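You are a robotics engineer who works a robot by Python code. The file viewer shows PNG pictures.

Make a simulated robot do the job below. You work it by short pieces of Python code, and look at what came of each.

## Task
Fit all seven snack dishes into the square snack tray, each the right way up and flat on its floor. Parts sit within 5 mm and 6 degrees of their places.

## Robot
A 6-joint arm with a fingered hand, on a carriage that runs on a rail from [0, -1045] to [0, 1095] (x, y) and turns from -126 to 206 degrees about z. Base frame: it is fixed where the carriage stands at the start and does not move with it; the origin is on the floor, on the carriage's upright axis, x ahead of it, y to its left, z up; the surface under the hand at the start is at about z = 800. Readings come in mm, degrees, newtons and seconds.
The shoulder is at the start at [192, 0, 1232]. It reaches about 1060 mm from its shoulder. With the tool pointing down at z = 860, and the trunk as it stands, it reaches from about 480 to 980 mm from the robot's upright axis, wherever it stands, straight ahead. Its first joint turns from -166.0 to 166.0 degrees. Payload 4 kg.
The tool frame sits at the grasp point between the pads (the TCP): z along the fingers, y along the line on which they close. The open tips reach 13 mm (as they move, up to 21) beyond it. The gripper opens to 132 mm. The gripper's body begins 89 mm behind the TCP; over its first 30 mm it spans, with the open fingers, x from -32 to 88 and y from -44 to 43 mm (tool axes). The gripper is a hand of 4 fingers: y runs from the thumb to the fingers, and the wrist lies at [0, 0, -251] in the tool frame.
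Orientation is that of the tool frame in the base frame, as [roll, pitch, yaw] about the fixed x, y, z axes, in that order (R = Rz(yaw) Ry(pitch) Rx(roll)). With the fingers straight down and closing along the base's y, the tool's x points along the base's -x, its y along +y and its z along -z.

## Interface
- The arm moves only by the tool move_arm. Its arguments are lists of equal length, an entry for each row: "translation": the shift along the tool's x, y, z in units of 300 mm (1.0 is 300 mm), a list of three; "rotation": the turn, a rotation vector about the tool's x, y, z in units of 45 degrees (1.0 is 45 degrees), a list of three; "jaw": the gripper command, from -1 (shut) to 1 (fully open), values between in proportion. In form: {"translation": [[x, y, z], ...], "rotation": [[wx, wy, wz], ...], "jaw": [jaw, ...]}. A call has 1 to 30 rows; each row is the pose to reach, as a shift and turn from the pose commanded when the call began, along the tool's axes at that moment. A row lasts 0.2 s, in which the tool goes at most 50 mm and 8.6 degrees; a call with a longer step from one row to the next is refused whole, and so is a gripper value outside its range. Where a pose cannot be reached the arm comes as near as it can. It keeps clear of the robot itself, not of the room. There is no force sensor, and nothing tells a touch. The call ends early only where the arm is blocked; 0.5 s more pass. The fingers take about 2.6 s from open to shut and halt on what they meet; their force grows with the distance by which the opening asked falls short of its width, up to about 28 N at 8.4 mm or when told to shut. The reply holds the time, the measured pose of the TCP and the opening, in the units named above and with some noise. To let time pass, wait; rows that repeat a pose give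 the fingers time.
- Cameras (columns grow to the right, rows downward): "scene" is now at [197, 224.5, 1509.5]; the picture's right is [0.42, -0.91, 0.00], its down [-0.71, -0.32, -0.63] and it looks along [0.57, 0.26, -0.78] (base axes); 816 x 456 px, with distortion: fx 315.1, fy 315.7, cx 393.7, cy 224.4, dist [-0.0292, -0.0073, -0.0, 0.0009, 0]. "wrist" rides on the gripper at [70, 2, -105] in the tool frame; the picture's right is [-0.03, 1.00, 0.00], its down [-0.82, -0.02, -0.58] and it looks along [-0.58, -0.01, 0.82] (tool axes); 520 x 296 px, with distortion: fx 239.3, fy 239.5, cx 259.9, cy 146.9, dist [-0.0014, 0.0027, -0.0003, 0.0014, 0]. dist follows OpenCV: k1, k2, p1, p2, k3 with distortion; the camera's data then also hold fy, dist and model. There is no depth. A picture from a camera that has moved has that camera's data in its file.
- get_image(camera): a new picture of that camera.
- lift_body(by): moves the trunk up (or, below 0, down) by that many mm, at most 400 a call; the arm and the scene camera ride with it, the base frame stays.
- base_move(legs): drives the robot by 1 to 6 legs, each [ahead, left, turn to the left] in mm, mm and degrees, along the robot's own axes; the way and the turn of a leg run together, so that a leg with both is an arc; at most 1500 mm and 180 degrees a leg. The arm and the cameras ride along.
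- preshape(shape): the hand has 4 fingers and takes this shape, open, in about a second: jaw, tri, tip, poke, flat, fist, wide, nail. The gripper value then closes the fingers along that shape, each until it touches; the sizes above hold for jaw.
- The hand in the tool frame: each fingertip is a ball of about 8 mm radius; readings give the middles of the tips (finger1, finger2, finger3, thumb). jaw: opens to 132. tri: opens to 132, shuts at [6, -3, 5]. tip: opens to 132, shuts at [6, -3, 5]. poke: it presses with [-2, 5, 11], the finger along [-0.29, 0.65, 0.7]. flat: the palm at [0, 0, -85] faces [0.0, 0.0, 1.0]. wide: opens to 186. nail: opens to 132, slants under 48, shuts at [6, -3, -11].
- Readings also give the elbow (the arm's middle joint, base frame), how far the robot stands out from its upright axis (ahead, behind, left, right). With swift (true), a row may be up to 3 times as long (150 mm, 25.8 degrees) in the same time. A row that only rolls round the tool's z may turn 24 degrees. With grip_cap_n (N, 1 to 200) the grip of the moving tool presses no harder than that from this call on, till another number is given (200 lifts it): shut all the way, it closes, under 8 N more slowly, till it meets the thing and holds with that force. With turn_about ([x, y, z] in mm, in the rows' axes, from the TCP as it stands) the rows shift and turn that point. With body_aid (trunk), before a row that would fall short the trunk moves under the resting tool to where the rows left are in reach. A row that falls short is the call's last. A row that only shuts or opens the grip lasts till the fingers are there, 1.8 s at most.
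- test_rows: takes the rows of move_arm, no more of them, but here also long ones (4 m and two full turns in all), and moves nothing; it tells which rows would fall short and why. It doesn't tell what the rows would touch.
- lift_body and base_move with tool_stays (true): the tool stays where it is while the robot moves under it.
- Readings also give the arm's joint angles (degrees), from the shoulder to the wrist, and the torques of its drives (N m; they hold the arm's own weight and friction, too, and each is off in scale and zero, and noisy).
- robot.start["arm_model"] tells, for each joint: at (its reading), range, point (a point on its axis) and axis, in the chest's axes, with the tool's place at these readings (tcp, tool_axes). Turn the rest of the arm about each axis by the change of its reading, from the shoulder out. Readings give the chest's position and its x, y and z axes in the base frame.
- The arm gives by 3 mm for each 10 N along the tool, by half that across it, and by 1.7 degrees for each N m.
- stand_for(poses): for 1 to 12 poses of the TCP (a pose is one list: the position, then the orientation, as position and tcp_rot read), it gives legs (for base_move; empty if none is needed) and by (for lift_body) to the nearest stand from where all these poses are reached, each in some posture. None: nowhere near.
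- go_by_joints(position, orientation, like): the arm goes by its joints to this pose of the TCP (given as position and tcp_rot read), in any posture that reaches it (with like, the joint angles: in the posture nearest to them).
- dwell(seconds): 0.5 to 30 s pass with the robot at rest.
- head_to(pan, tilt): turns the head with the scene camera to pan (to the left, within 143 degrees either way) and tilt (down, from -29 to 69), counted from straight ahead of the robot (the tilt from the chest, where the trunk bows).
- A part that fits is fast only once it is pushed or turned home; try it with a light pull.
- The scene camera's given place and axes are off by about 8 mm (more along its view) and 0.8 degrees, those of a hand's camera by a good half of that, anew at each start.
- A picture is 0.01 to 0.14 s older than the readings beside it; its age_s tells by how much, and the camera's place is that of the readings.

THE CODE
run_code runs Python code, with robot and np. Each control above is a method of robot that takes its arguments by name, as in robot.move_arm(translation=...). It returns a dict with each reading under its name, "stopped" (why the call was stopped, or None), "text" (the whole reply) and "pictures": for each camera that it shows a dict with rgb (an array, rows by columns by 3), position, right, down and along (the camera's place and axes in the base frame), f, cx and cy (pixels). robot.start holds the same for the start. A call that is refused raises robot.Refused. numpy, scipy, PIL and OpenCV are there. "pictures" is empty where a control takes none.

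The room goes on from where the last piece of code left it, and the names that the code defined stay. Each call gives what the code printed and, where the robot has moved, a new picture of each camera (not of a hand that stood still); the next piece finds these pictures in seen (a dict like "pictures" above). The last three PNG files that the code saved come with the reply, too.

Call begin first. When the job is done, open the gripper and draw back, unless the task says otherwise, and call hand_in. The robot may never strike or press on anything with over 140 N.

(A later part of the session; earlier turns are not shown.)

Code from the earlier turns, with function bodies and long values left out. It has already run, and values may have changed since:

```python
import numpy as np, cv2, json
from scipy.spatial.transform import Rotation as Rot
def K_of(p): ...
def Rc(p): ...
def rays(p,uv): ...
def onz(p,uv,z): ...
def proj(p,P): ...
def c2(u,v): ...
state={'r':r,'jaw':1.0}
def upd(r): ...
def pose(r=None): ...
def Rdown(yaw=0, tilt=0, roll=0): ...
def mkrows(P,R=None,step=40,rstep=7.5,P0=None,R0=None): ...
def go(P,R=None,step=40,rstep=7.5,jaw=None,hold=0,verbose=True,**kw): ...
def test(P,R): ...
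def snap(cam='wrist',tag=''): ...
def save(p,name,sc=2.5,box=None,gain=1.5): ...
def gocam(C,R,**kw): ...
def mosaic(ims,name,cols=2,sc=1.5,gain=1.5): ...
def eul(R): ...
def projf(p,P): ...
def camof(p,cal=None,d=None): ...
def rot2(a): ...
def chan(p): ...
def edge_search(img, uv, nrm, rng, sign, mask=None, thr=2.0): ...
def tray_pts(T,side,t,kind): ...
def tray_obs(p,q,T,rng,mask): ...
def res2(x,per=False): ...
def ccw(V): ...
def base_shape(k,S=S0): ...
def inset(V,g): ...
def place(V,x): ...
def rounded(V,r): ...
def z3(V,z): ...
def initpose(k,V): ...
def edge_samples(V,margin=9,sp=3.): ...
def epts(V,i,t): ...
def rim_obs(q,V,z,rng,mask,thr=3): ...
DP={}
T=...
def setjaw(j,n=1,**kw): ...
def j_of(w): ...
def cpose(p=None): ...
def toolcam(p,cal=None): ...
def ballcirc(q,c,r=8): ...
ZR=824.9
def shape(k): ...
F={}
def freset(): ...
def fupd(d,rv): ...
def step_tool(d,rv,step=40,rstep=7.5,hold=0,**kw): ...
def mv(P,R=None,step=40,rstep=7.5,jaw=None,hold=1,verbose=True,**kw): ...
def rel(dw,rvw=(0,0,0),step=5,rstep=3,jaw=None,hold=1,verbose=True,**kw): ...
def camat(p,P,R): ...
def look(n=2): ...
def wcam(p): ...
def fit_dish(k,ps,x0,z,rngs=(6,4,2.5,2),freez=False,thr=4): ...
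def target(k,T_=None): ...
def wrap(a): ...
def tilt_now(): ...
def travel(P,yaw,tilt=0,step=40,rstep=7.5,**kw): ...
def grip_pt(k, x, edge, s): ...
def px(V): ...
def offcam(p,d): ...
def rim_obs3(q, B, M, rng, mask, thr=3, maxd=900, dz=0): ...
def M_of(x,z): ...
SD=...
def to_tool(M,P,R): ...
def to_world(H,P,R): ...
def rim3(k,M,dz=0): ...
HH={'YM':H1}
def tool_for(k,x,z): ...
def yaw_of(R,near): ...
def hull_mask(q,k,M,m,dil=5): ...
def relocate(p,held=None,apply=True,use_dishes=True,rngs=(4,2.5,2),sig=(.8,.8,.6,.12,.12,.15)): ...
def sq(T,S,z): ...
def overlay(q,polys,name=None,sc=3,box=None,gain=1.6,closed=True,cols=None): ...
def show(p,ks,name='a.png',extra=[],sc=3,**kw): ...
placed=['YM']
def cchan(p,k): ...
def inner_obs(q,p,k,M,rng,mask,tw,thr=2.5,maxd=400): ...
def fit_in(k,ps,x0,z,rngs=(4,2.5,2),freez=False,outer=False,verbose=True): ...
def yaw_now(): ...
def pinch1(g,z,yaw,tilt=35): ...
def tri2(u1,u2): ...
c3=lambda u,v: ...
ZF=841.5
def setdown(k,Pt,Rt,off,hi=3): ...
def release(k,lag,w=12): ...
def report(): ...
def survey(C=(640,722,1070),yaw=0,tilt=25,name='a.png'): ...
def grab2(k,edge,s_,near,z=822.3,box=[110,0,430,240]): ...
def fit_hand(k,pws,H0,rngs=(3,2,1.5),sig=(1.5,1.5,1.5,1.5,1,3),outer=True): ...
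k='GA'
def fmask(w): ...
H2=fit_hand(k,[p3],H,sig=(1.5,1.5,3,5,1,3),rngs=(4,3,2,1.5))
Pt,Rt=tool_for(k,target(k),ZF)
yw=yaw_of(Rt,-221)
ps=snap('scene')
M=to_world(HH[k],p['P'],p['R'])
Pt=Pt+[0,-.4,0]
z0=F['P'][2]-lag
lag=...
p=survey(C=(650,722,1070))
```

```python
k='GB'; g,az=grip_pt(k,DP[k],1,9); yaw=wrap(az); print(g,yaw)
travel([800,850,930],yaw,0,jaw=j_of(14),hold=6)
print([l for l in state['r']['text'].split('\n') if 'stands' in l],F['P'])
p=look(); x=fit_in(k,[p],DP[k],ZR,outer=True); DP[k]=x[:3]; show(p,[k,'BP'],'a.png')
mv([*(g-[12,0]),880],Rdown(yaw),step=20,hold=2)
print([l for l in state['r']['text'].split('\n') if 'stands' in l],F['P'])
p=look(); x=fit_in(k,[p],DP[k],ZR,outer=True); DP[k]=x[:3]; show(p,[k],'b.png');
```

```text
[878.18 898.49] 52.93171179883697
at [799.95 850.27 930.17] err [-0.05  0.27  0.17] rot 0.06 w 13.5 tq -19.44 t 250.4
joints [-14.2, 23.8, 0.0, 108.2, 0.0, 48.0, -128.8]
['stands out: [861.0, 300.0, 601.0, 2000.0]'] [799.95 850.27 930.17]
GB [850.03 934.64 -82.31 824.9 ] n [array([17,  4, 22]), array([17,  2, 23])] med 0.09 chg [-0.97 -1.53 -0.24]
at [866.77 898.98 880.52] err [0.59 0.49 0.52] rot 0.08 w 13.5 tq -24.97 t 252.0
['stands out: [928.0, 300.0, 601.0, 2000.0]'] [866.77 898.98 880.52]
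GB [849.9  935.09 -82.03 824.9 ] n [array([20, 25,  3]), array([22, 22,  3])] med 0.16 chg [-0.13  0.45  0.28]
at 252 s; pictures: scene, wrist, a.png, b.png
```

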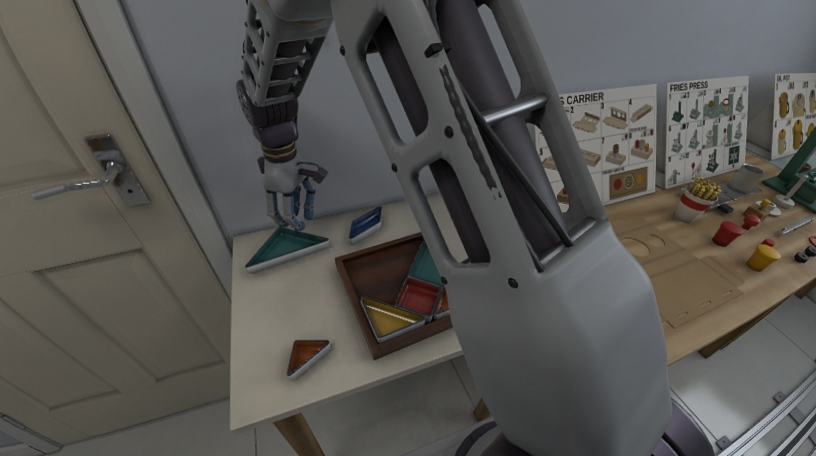

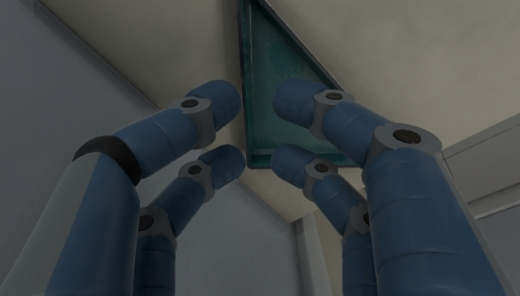

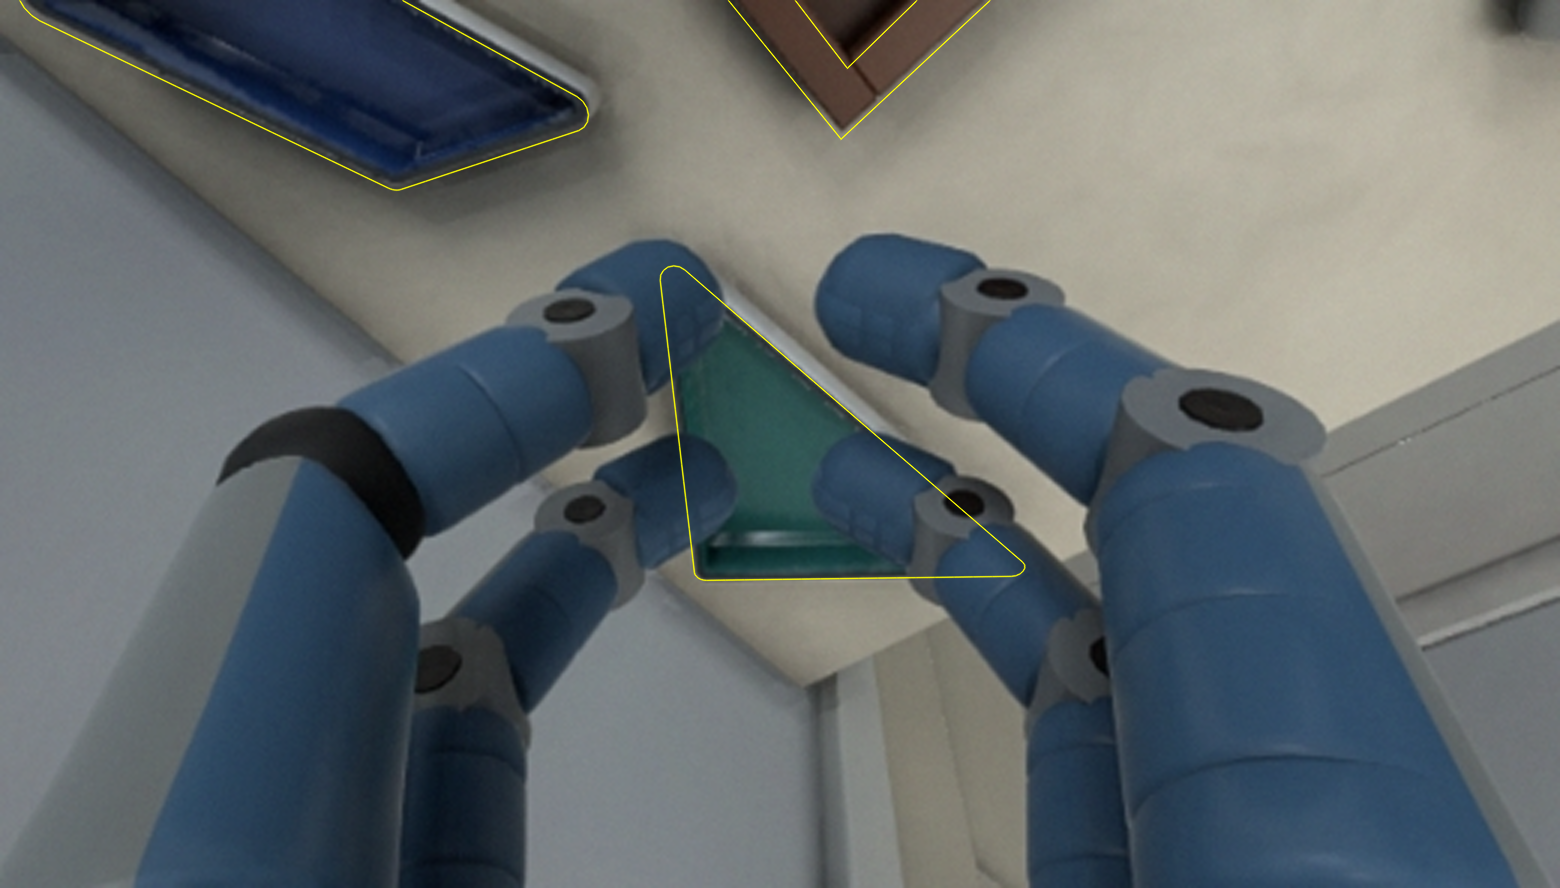

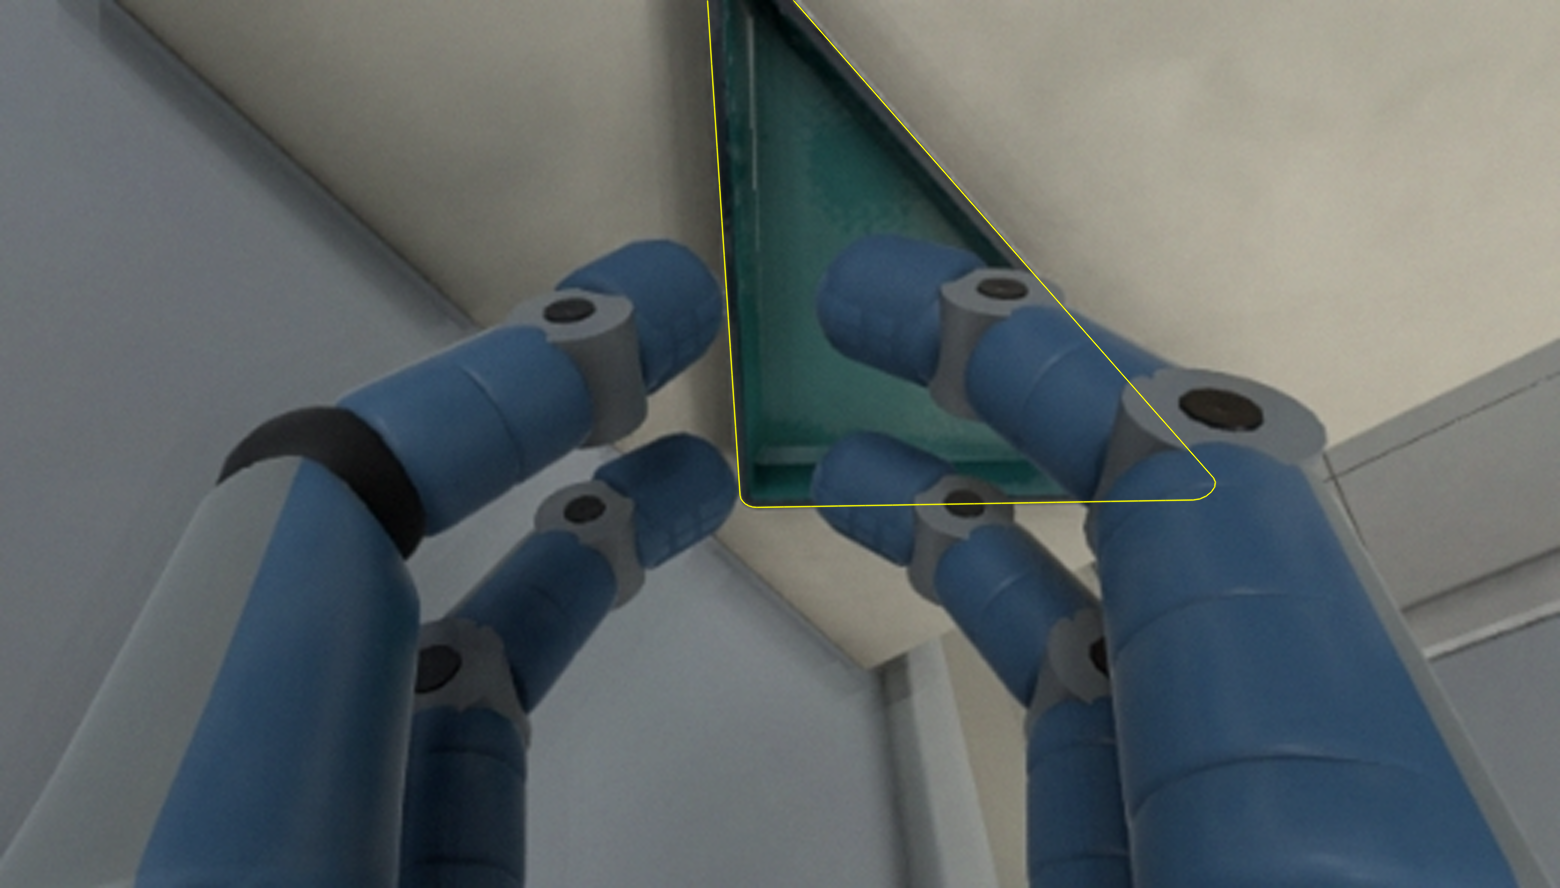

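```python
g,az=grip_pt(k,DP[k],1,9); mv([*g,860],Rdown(wrap(az)),step=8)
p1,p2=grab2('GB',1,9,53,z=822.7,box=[180,0,520,255])
HH[k]=fit_hand(k,[p1],HH[k],sig=(1.5,1.5,1.5,1,.5,3))
H=fit_hand(k,[p2],HH[k],sig=(1.5,1.5,3,5,1.5,3),rngs=(7,5,3,2,1.5))
upd(robot.dwell(seconds=2)); p3=look()
H2=fit_hand(k,[p3],H,sig=(1.5,1.5,3,5,1,3),rngs=(4,3,2,1.5))
overlay(toolcam(p3),[rim3(k,H2)],'b.png',sc=3);
```

```text
at [876.84 897.57 860.1 ] err [-0.27  0.15  0.1 ] rot 0.02 w 13.5 tq -25.05 t 253.1
at [877.16 897.32 838.03] err [ 0.05 -0.11  0.03] rot 0.01 w 13.5 tq -25.54 t 254.1
GB [849.8  935.6  -82.13 824.9 ] n [array([22, 32,  8]), array([24, 33,  8])] med 0.29 chg [-0.1   0.51 -0.1 ]
at [876.88 898.27 822.65] err [-0.07  0.38 -0.05] rot 0.04 w 13.5 tq -25.81 t 255.4
GB [850.21 935.03 -82.18 824.9 ] n [array([19, 35, 10]), array([21, 22, 11])] med 0.36 chg [ 0.4  -0.57 -0.06]
jaw -1 w 0.6 [[18.0, 7.2, 4.2], [-18.3, 7.4, 3.7], [-17.8, -7.4, 4.9], [17.7, -6.5, 3.6]] 
GB [849.17 935.56 -82.32 824.9 ] n [array([28, 33,  0]), array([40, 17,  0])] med 0.26 chg [-1.04  0.53 -0.14]
at [876.6  898.11 837.7 ] inn [-1.26 -0.71  0.26] w 1.0 tq -25.72 -8.31
in hand change [-0.24  0.07 -1.86  0.59 -0.11  0.  ] sd [0.14 0.09 0.54 0.89 0.5  0.07] n [array([41, 20,  9]), array([27, 33,  9])] med 0.26
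in hand change [-0.4   0.33  0.75  2.26  1.66  0.19] sd [0.26 0.08 1.21 1.05 1.59 0.08] n [array([40, 24,  9]), array([27, 33,  9])] med 0.20
in hand change [ 0.08 -0.02 -0.09  0.15  0.14 -0.11] sd [0.18 0.07 0.78 1.05 0.88 0.09] n [array([40, 23,  9]), array([30, 34,  8])] med 0.21
at 260 s; pictures: scene, wrist, a.png, b.png
```

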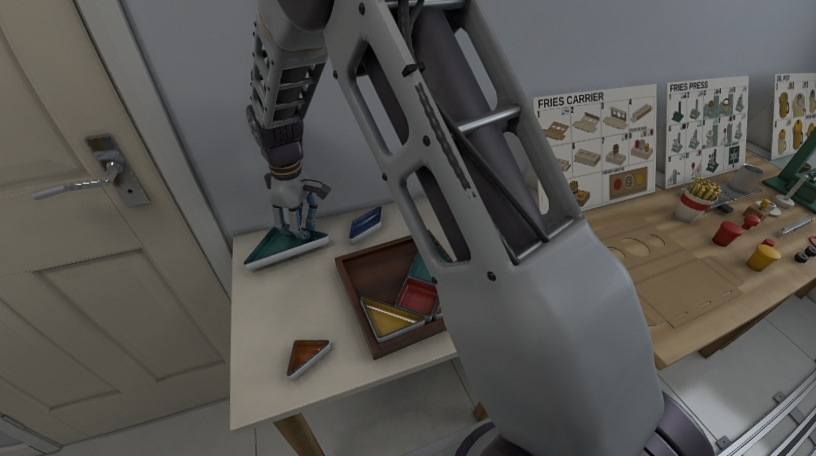

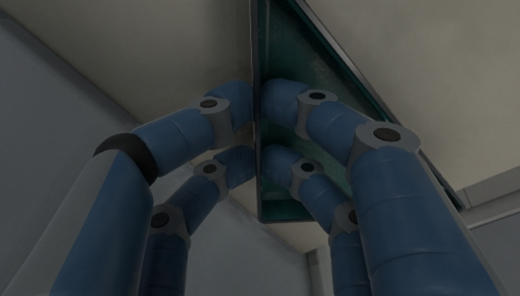

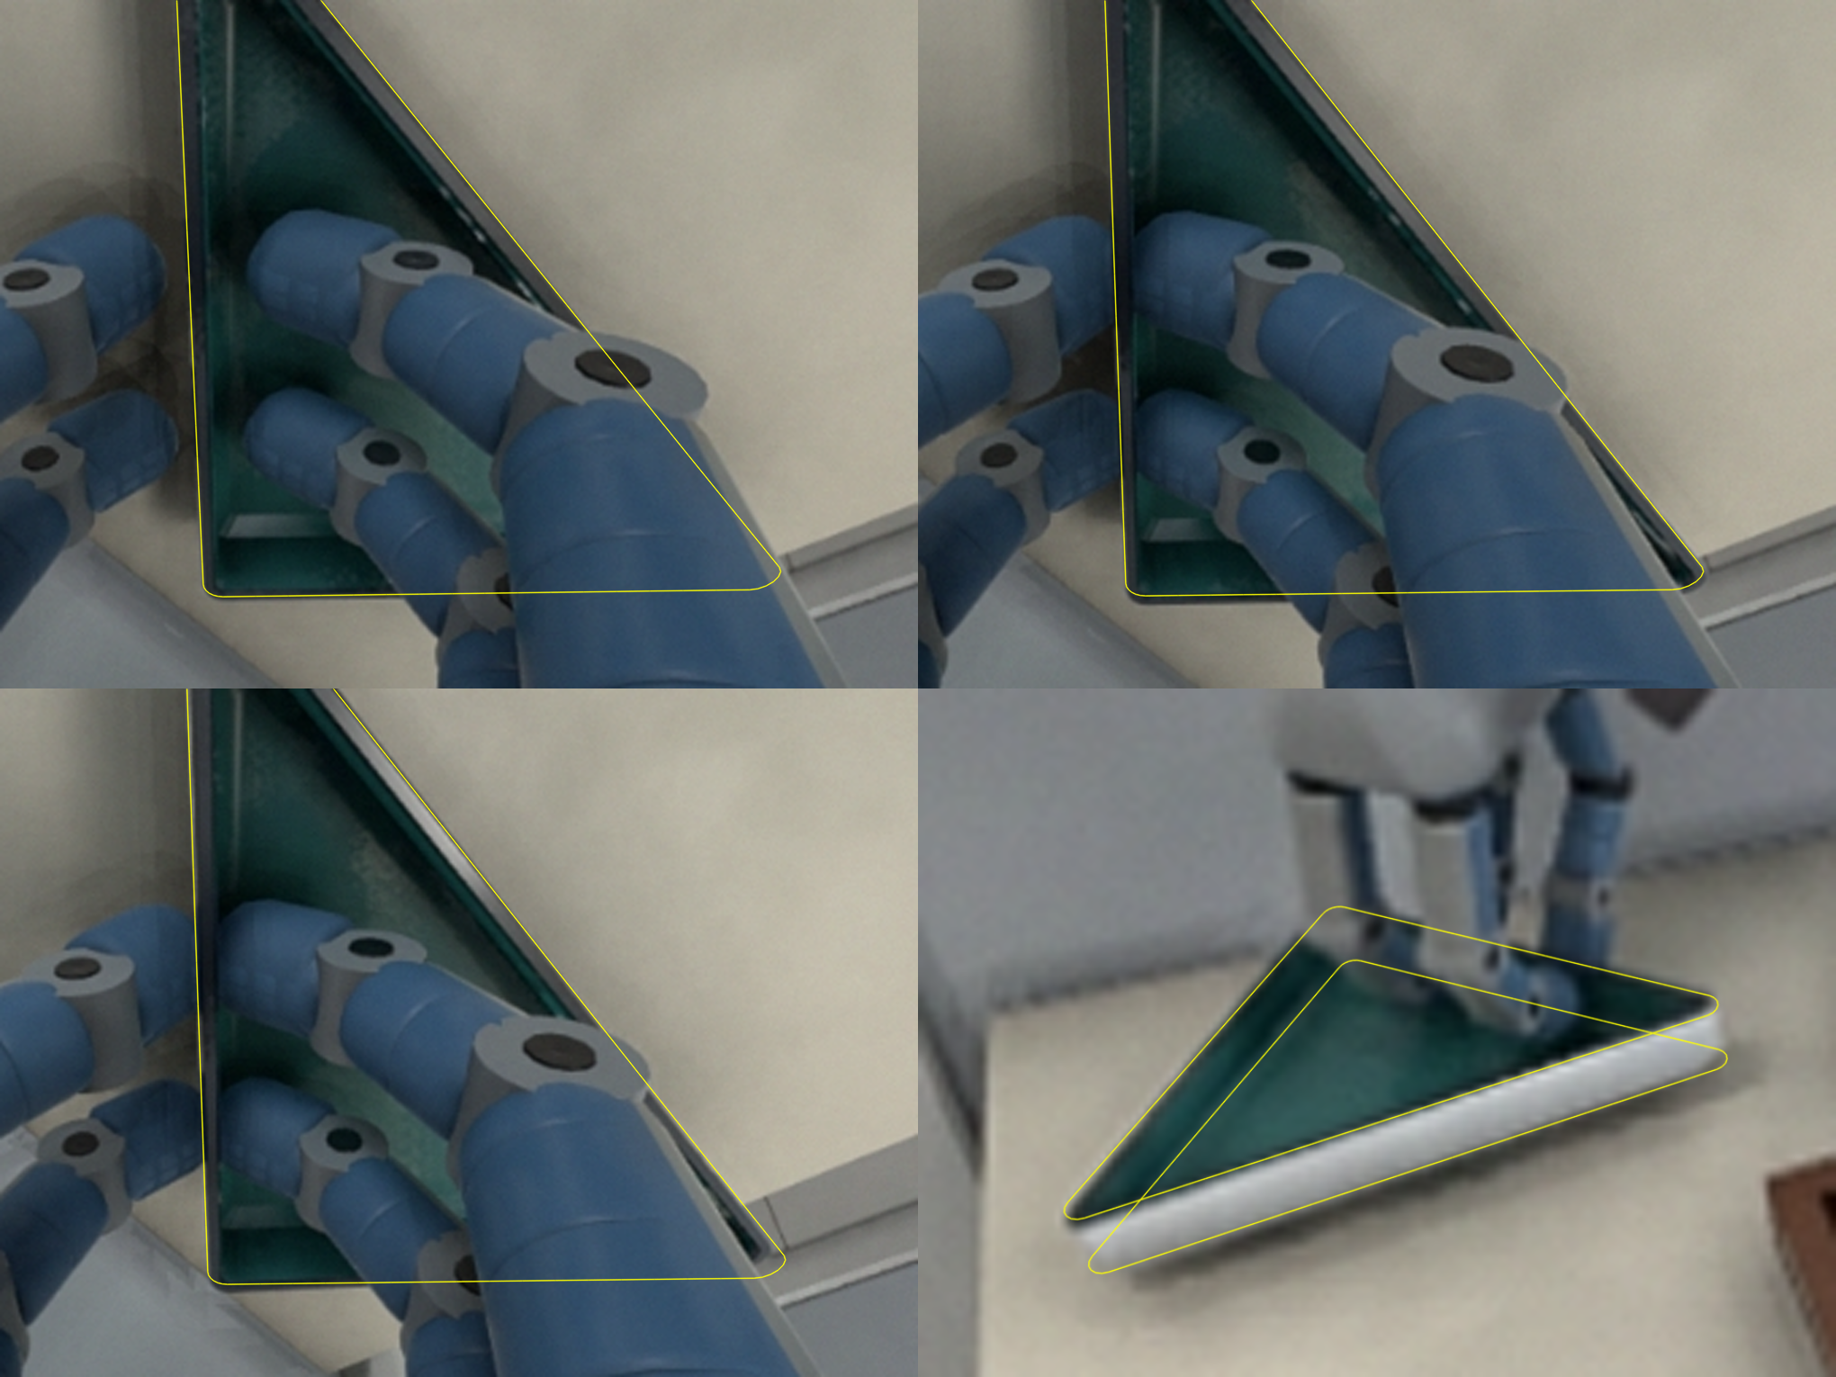

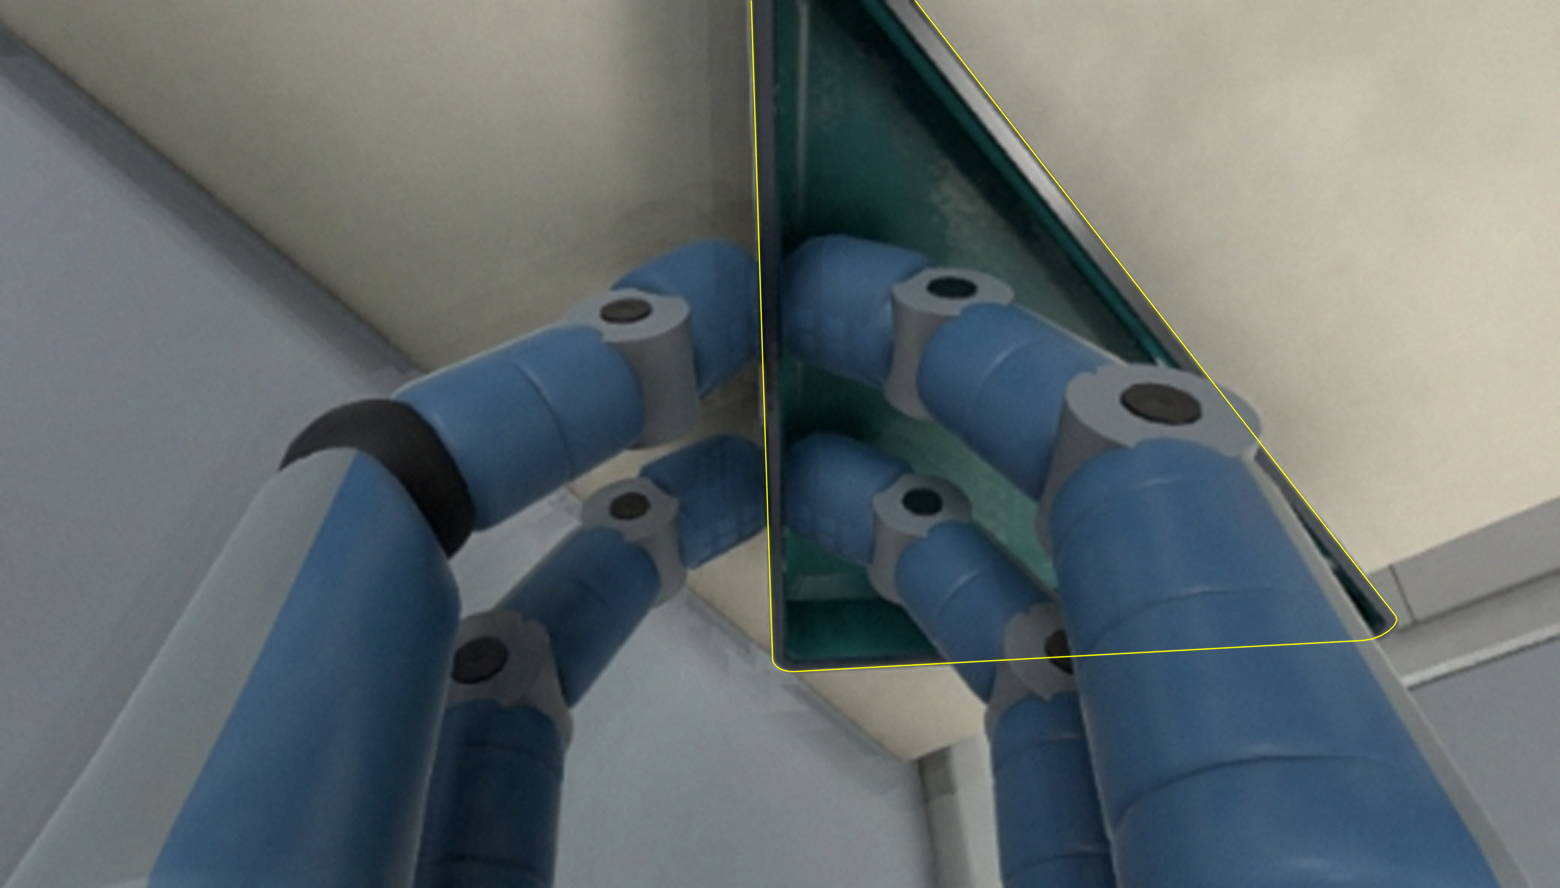

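```python
HH[k]=fit_hand(k,[p3],(H2[0],Rot.from_rotvec([0,-.02,0]).as_matrix()@H2[1]),sig=(1.5,1.5,2,3,.4,3))
Pt,Rt=tool_for(k,target(k),ZF); yw=yaw_of(Rt,-131); print(Pt,yw,Rt[:,2])
rel([-25,0,65],step=12)
travel([740,830,902],53,0,step=20)
travel([Pt[0]-3,Pt[1]+5,902],yw,0,step=20,rstep=5)
mv(Pt+[-2.6,5,31],Rt,step=8,rstep=2,hold=2)
p=look(); relocate(p,k,use_dishes=False); H3=fit_hand(k,[p],HH[k],outer=False,sig=(1,1,1,3,.5,2))
show(p,placed,extra=[rim3(k,to_world(HH[k],p['P'],p['R']))]);
ps=snap('scene'); M=to_world(HH[k],p['P'],p['R'])
overlay(offcam(ps,SD),[rim3(k,M),rim3(k,M,-22),sq(T,T[3],T[5])],'b.png',sc=8,box=[320,200,480,320],gain=2);
```

```text
in hand change [ 0.13 -0.01  0.7   0.    0.1   0.01] sd [0.15 0.07 0.52 0.97 0.43 0.08] n [array([39, 24,  9]), array([29, 35,  8])] med 0.22
[708.19 766.07 836.25] -130.50269266673766 [ 0.03 -0.04 -1.  ]
at [851.53 898.   902.76] inn [-0.24 -0.36  0.17] w 1.0 tq -24.03 -8.7
at [740.24 829.61 901.6 ] err [ 0.24 -0.39 -0.4 ] rot 0.14 w 1.0 tq -18.47 t 263.8
joints [-13.5, 19.8, 0.0, 120.8, -0.1, 39.5, -129.5]
at [705.44 771.71 901.96] err [ 0.25  0.63 -0.04] rot 0.33 w 0.1 tq -15.09 t 272.5
joints [-6.6, 15.1, 0.0, 128.3, 0.3, 36.3, 46.7]
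at [705.23 770.61 867.09] err [-0.36 -0.46 -0.15] rot 0.21 w 0.1 tq -16.66 t 274.0
reloc [-0.52  0.56 -0.01  0.02  0.01 -0.13] sd [0.18 0.15 0.6 ] [('0o', 45), ('1o', 44)] med 0.05
in hand change [ 0.24  0.09  0.72  0.6   0.1  -0.58] sd [0.2  0.11 0.78 1.59 0.52 0.12] n [array([28, 34,  8])] med 0.14
at 274 s; pictures: scene, wrist, a.png, b.png
```

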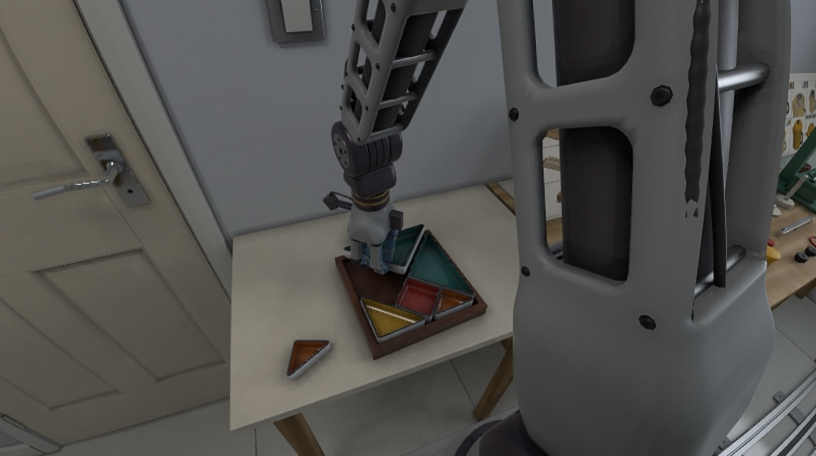

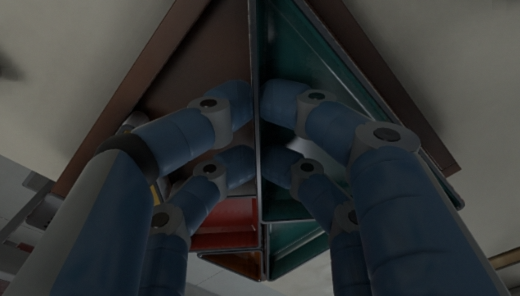

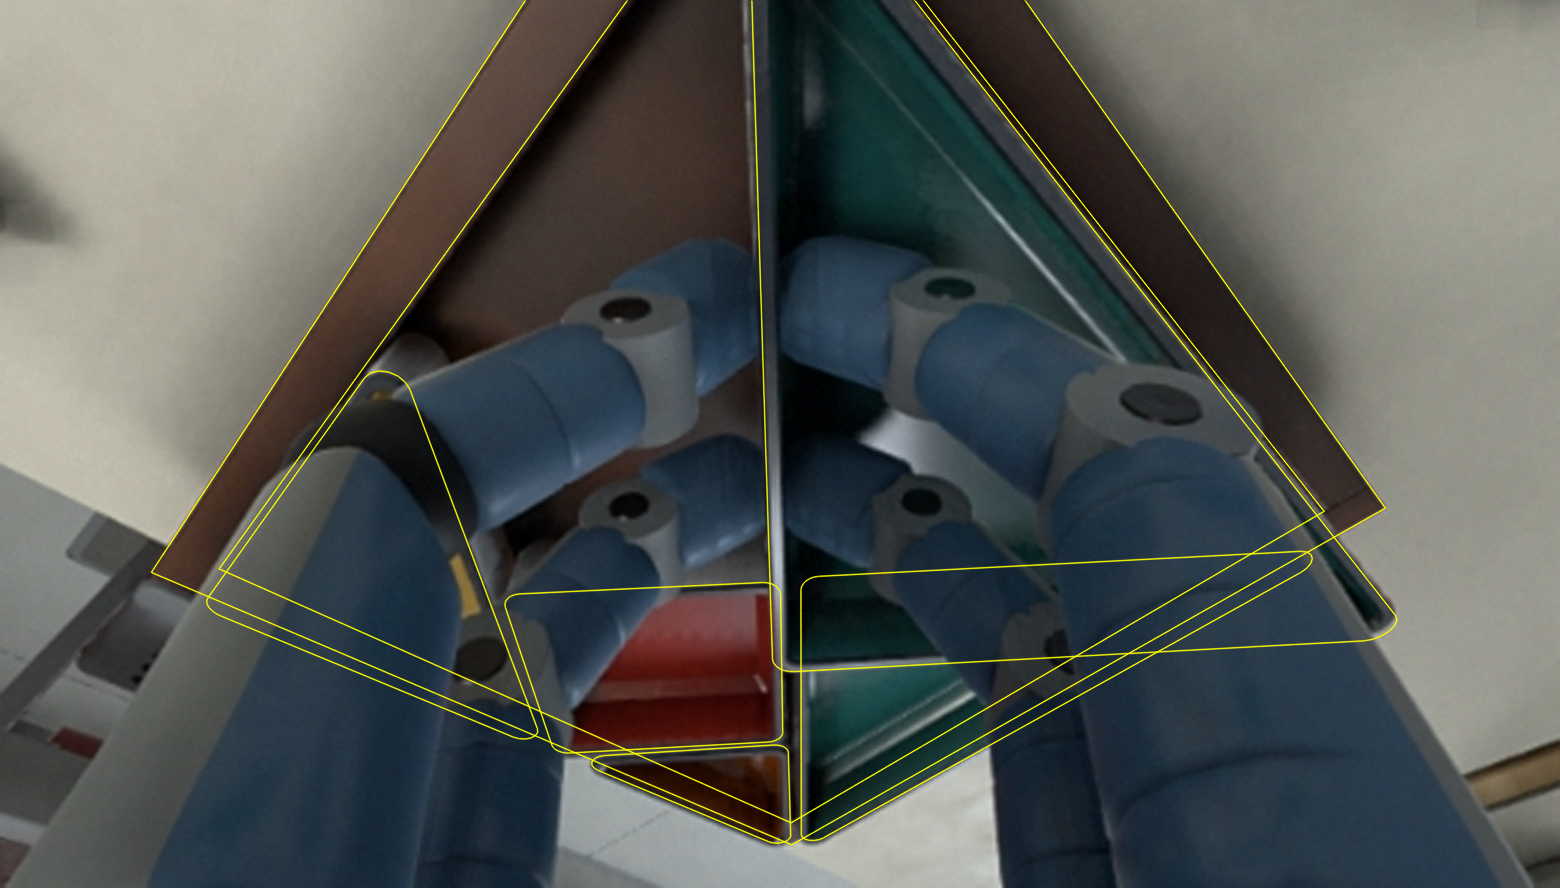

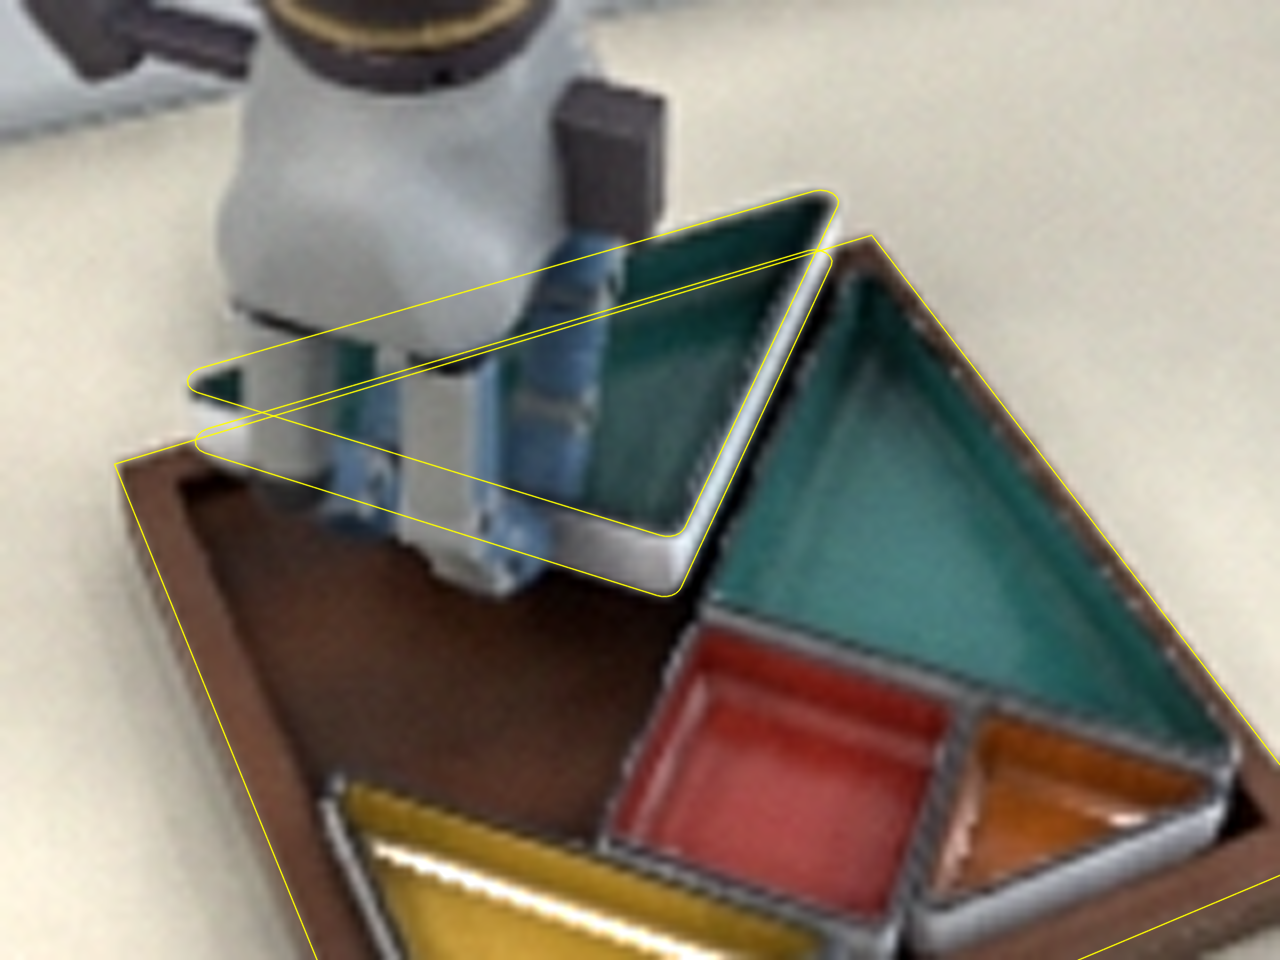

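```python
Ha=fit_hand(k,[p3],HH[k],outer=False,sig=(1,1,1,3,.5,2)); Hb=fit_hand(k,[p],HH[k],outer=False,sig=(1,1,1,3,.5,2))
dR=Rot.from_matrix(Hb[1]@Ha[1].T).as_rotvec(degrees=True); print(dR,Hb[0]-Ha[0])
HH[k]=(HH[k][0]+(Hb[0]-Ha[0])*[1,1,0],Rot.from_rotvec([0,0,dR[2]],degrees=True).as_matrix()@HH[k][1])
Pt,Rt=tool_for(k,target(k),ZF); Pt=Pt+[.2,0,1.0]
mv(Pt+[-2.6,5,15],Rt,step=5); p=look(); relocate(p,k,use_dishes=False)
p,lag=setdown(k,Pt,Rt,[-2.6,5],hi=3.5)
H3=fit_hand(k,[p],HH[k],outer=False,sig=(1,1,1,3,.5,2))
show(p,placed,extra=[rim3(k,to_world(HH[k],p['P'],p['R']))]);
```

```text
in hand change [-0.03  0.04 -0.08 -0.43 -0.02 -0.11] sd [0.18 0.11 0.65 1.4  0.48 0.11] n [array([28, 34,  8])] med 0.13
in hand change [ 0.24  0.09  0.72  0.6   0.1  -0.58] sd [0.2  0.11 0.78 1.59 0.52 0.12] n [array([28, 34,  8])] med 0.14
[ 1.03  0.11 -0.48] [0.28 0.06 0.8 ]
at [705.9  771.02 852.27] err [ 0.01 -0.09  0.02] rot 0.02 w 0.1 tq -17.02 t 275.0
reloc [ 0.04  0.2   0.02  0.   -0.01  0.09] sd [0.16 0.13 0.59] [('0o', 45), ('1o', 44)] med 0.04
at [705.94 771.12 840.79] err [0.05 0.01 0.04] rot 0.06 w 0.2 tq -17.48 t 276.1
reloc [-0.16 -0.25  0.66 -0.05 -0.    0.15] sd [0.24 0.23 1.12] [('0o', 45), ('0i', 14), ('1o', 43)] med 0.10
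at [708.45 766.16 839.06] err [-0.04  0.05  0.01] rot 0.03 w 0.3 tq -16.41 t 277.0
reloc [-0.11  0.87  0.05 -0.   -0.    0.17] sd [0.15 0.15 0.6 ] [('0o', 45), ('1o', 44)] med 0.05
xy err [ 0.15 -0.92]
reloc [ 0.22 -0.23 -0.    0.   -0.01  0.04] sd [0.14 0.16 0.59] [('0o', 45), ('1o', 46)] med 0.06
at [708.84 765.65 838.19] inn [ 0.58 -1.71  0.73] w 0.3 tq -15.5 -5.03
reloc [ 0.03  0.43  0.05  0.01 -0.    0.  ] sd [0.14 0.16 0.59] [('0o', 45), ('1o', 46)] med 0.06
   P-Pt [ 0.37 -0.03  0.99] lag 0.12
at [709.57 764.55 838.32] inn [ 0.94 -2.05  1.45] w 0.3 tq -14.28 -5.35
reloc [-0.33  1.37  0.04  0.01 -0.    0.  ] sd [0.14 0.16 0.6 ] [('0o', 45), ('1o', 46)] med 0.05
   P-Pt [ 0.74 -0.19  1.11] lag 1.25
in hand change [-0.18 -0.2   1.67  1.08  0.11 -0.19] sd [0.25 0.17 0.99 1.99 0.54 0.18] n [array([18, 27,  8])] med 0.24
at 279 s; pictures: scene, wrist, a.png
```

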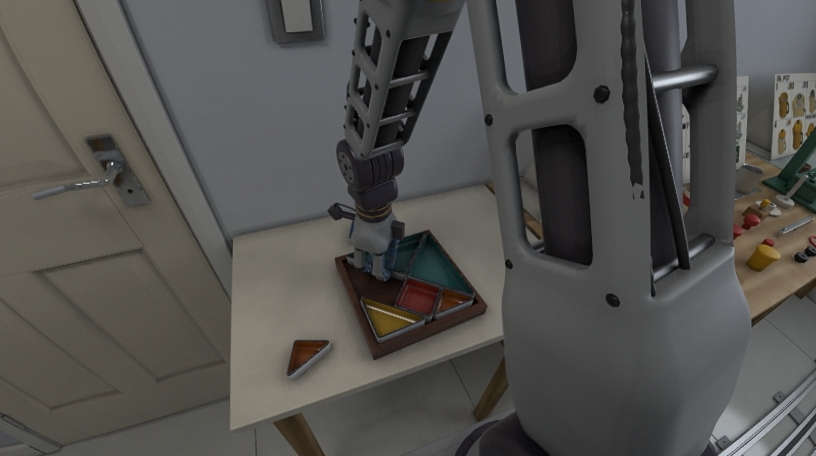

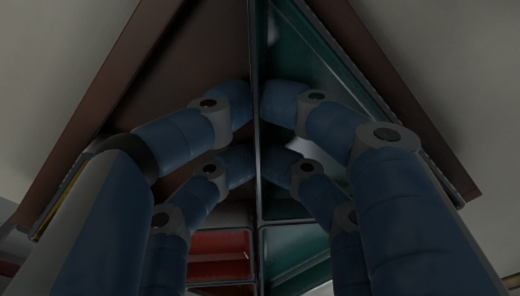

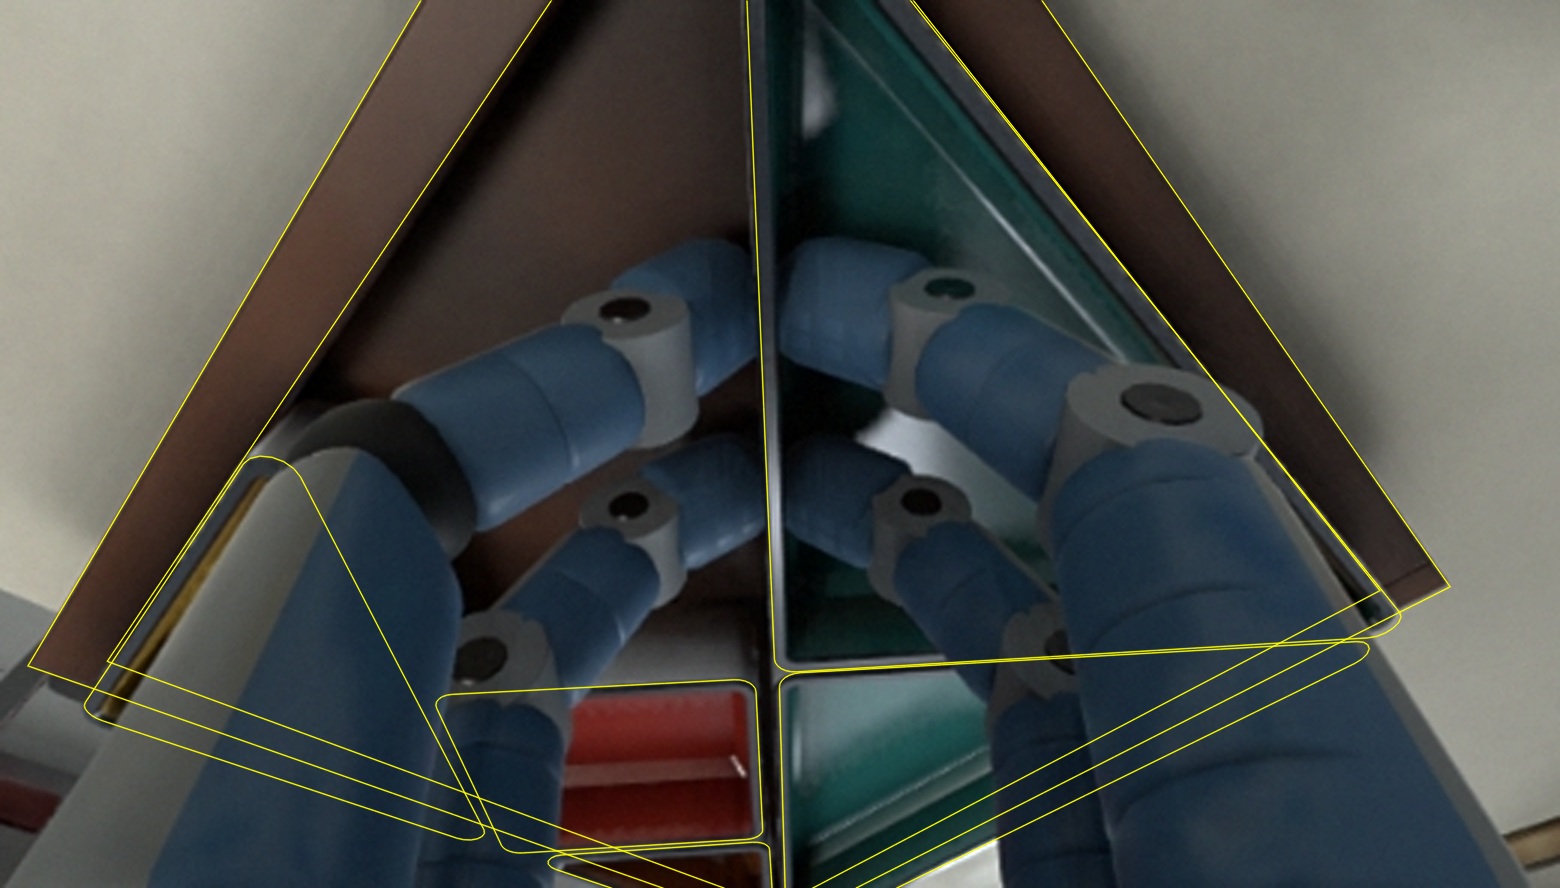

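```python
release(k,lag+.6)
p=survey(C=(650,722,1075),tilt=28)
def finger_pts(x0,w,sg=1):
    tip=np.array([x0,sg*(8+w/2),5.]); kn=np.array([x0,sg*(24+w/2),-11.6]); k2=np.array([x0,sg*(37+w/2*.9),-42.3]); out=[]
    u,v=np.meshgrid(np.linspace(0,2*np.pi,24),np.linspace(-np.pi/2,np.pi/2,13)); u=u.ravel(); v=v.ravel()
    sp=lambda a,e: np.sign(a)*np.abs(a)**e
    S_=np.c_[sp(np.sin(v),.8),sp(np.cos(v),.8)*np.cos(u),sp(np.cos(v),.8)*np.sin(u)]
    for t in np.linspace(0,.75,8): out.append(tip+(kn-tip)*t+S_*[9.5+min(1,t*4),8+t*1.3,8+t*1.3])
    for xx in np.linspace(-9.6,9.6,7): out.append(kn+np.c_[np.full(24,xx),7.5*np.cos(u[:24]),7.5*np.sin(u[:24])])
    for t in np.linspace(.25,1,8): out.append(kn+(k2-kn)*t+S_*8.5)
    return np.vstack(out)
def clear(tilt,depth,s0,w,bias):
    R=Rdown(180,tilt); c=np.array([-18,0,5.]); sg=np.sign(R[1,1])
    res=[]
    for x0 in (-18,18):
        Pn=(finger_pts(x0,w,sg)-c)@R.T+[s0,-1.5-bias,-depth]   # y inward from the outer face, z from the rim
        Pn[:,1]+=3.0
        if x0==18: res.append(Pn[:,2].min()); continue
        hz=(50.1-1.33-(1.33+3.0)*2**.5-np.abs(Pn[:,0])-Pn[:,1])/2**.5
        res.append(np.where(Pn[:,2]<0,hz,np.where(hz>0,np.hypot(hz,Pn[:,2]),Pn[:,2])).min())
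    return res
for tilt in (24,27,30,35):
    for depth in (4,5,6):
        b=max([(clear(tilt,depth,s0,9,1),s0) for s0 in range(0,14)],key=lambda a:a[0][0]); print(tilt,depth,np.round(b[0],1),b[1])
```

```text
jaw -0.8181818181818181 w 12.6 [[18.9, 13.1, 4.8], [-18.2, 13.6, 5.2], [-18.1, -13.7, 5.4], [18.6, -13.3, 5.1]] 
at [709.15 765.65 889.56] inn [ 0.01 -0.34 -1.19] w 11.4 tq -14.79 -6.91
at [660.24 719.35 956.34] err [-0.03  0.09  0.26] rot 0.17 w 131.5 tq -16.73 t 289.0
joints [0.6, 20.1, 0.0, 115.2, -0.3, 72.6, -90.7]
reloc [ 0.04  0.16 -0.53  0.01 -0.06  0.09] sd [0.32 0.29 0.12] [('0o', 60), ('1o', 55), ('1i', 33), ('2o', 60), ('3o', 60)] med 0.06
YM [594.38 784.34  49.3  841.5 ] n [array([28, 24, 24])] med 0.20 chg [ 0.15  0.16 -0.18]
OA [587.46 665.7  -85.64 841.5 ] n [array([23, 15, 14])] med 0.08 chg [0.04 0.2  0.1 ]
RS [ 615.85  718.46 -131.41  841.5 ] n [array([17, 17, 17, 17])] med 0.10 chg [ 0.09  0.2  -0.01]
GA [673.07 654.18   3.99 841.5 ] n [array([56, 38, 37])] med 0.46 chg [0.09 0.11 0.01]
GB [735.05 726.56  94.3  841.5 ] n [array([56, 38, 37])] med 0.34 chg [ 0.42  0.04 -0.05]
YM off place [-1.05  0.57  0.15]
OA off place [ 0.25 -0.27  0.22]
RS off place [-1.06  0.11 -0.56]
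GA off place [ 1.37 -1.16 -0.16]
GB off place [ 1.55 -0.24  0.15]
24 4 [3.  1.9] 8
24 5 [2.5 0.9] 8
24 6 [ 1.8 -0.1] 8
27 4 [2.6 3.5] 9
27 5 [2.2 2.5] 9
27 6 [1.8 1.5] 9
30 4 [2.3 5.1] 9
30 5 [1.9 4.1] 10
30 6 [1.4 3.1] 10
35 4 [2.1 7.6] 11
35 5 [1.6 6.6] 11
35 6 [1.2 5.6] 11
at 289 s; pictures: scene, wrist, a.png
```

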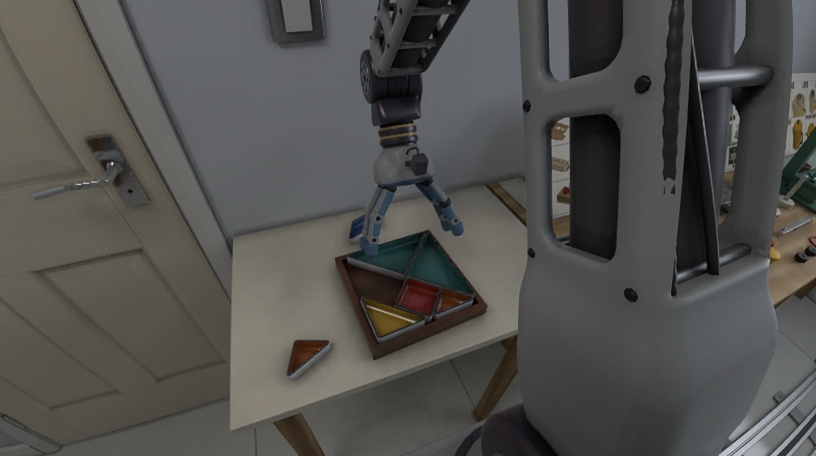

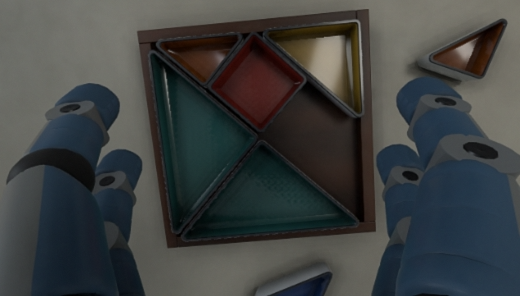

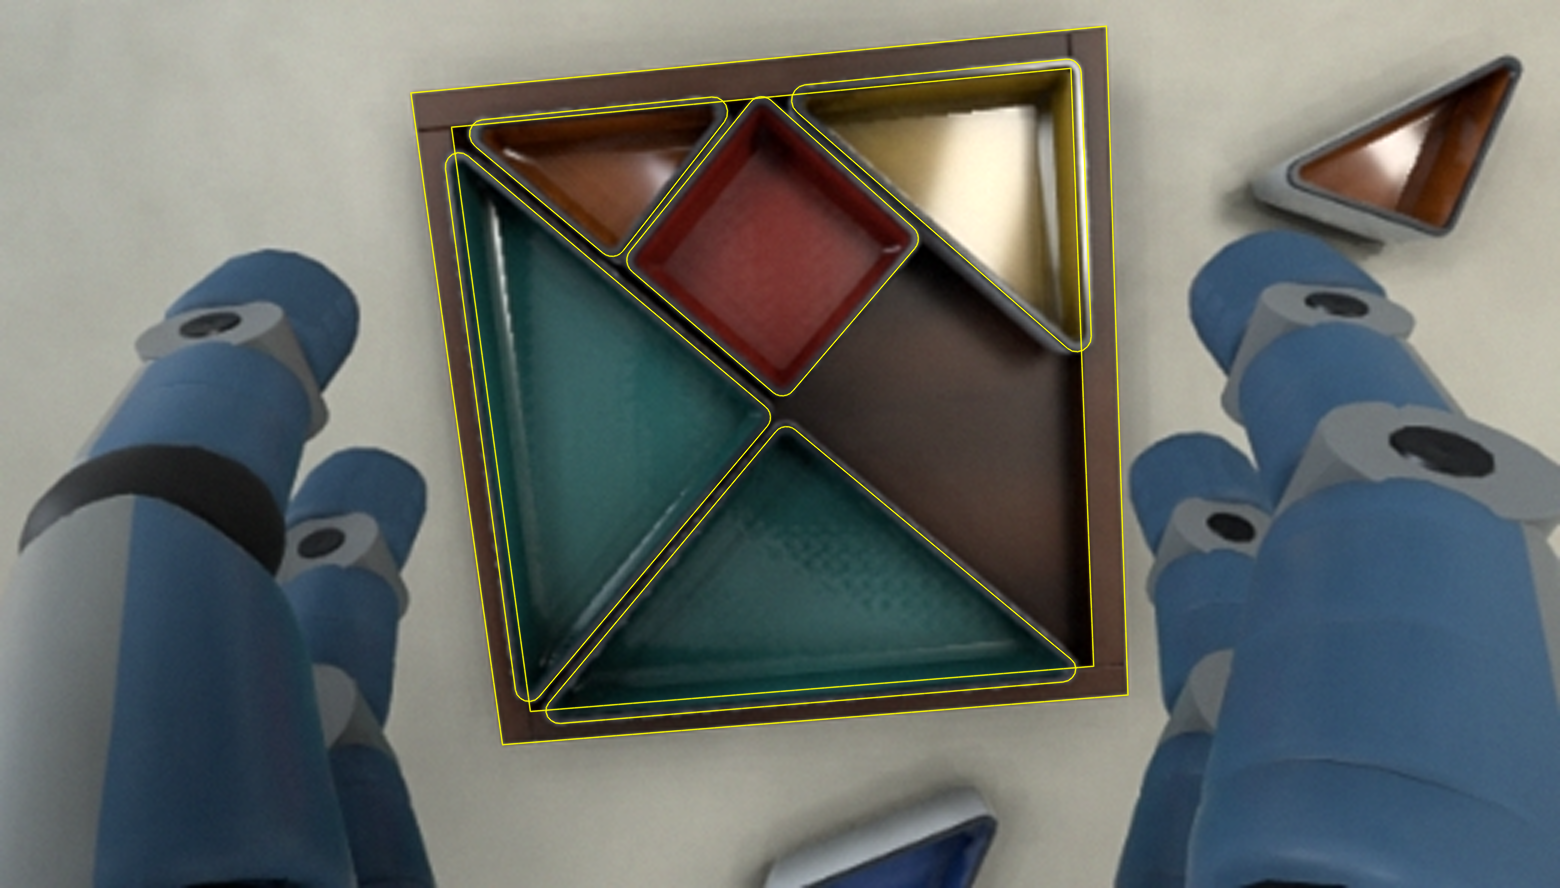

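```python
k='OB'; g,az=grip_pt(k,DP[k],0,9); yaw=wrap(az-180); P,R=pinch1(g,820.2,yaw,29); print(P,yaw)
travel([620,880,930],70,29,jaw=j_of(9),hold=4)
travel(P+[0,0,60],yaw,29,hold=2)
p=look(); x=fit_in(k,[p],DP[k],ZR,outer=True); DP[k]=x[:3]; i0=show(p,[k],None,sc=4,box=[130,60,400,240])
def pinchOB():
    g,az=grip_pt(k,DP[k],0,9); g=g+.8*np.array([np.sin(np.radians(az)),-np.cos(np.radians(az))]); return pinch1(g,820.2,wrap(az-180),29)
P,R=pinchOB(); mv(P+[0,0,16],R,step=10,hold=2)
p=look(); x=fit_in(k,[p],DP[k],ZR,outer=True); DP[k]=x[:3]; i1=show(p,[k],None,sc=4,box=[130,60,400,240])
mosaic([i0,i1],'a.png',2,.85,1)
ps=snap('scene'); save(ps,'b.png',8,box=[240,280,380,400])
```

```text
[583.23 905.41 833.3 ] 115.96390462988631
at [620.86 879.88 930.15] err [ 0.86 -0.12  0.15] rot 0.18 w 8.0 tq -16.39 t 293.3
joints [-36.7, 20.0, 0.0, 121.0, -17.1, 64.7, -112.3]
at [583.04 905.19 893.68] err [-0.19 -0.22  0.38] rot 0.11 w 8.0 tq -14.53 t 295.9
joints [-51.8, 16.3, 0.0, 136.0, -36.3, 47.4, -124.6]
OB [586.83 929.41 -63.8  824.9 ] n [array([23,  4,  6]), array([24,  0,  7])] med 0.17 chg [ 0.91 -2.14  0.24]
at [583.59 903.23 849.36] err [0.06 0.32 0.06] rot 0.15 w 8.0 tq -15.92 t 297.4
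OB [585.98 928.54 -63.58 824.9 ] n [array([23,  0,  4]), array([24,  0, 10])] med 0.24 chg [-0.85 -0.87  0.22]
at 297 s; pictures: scene, wrist, a.png, b.png
```

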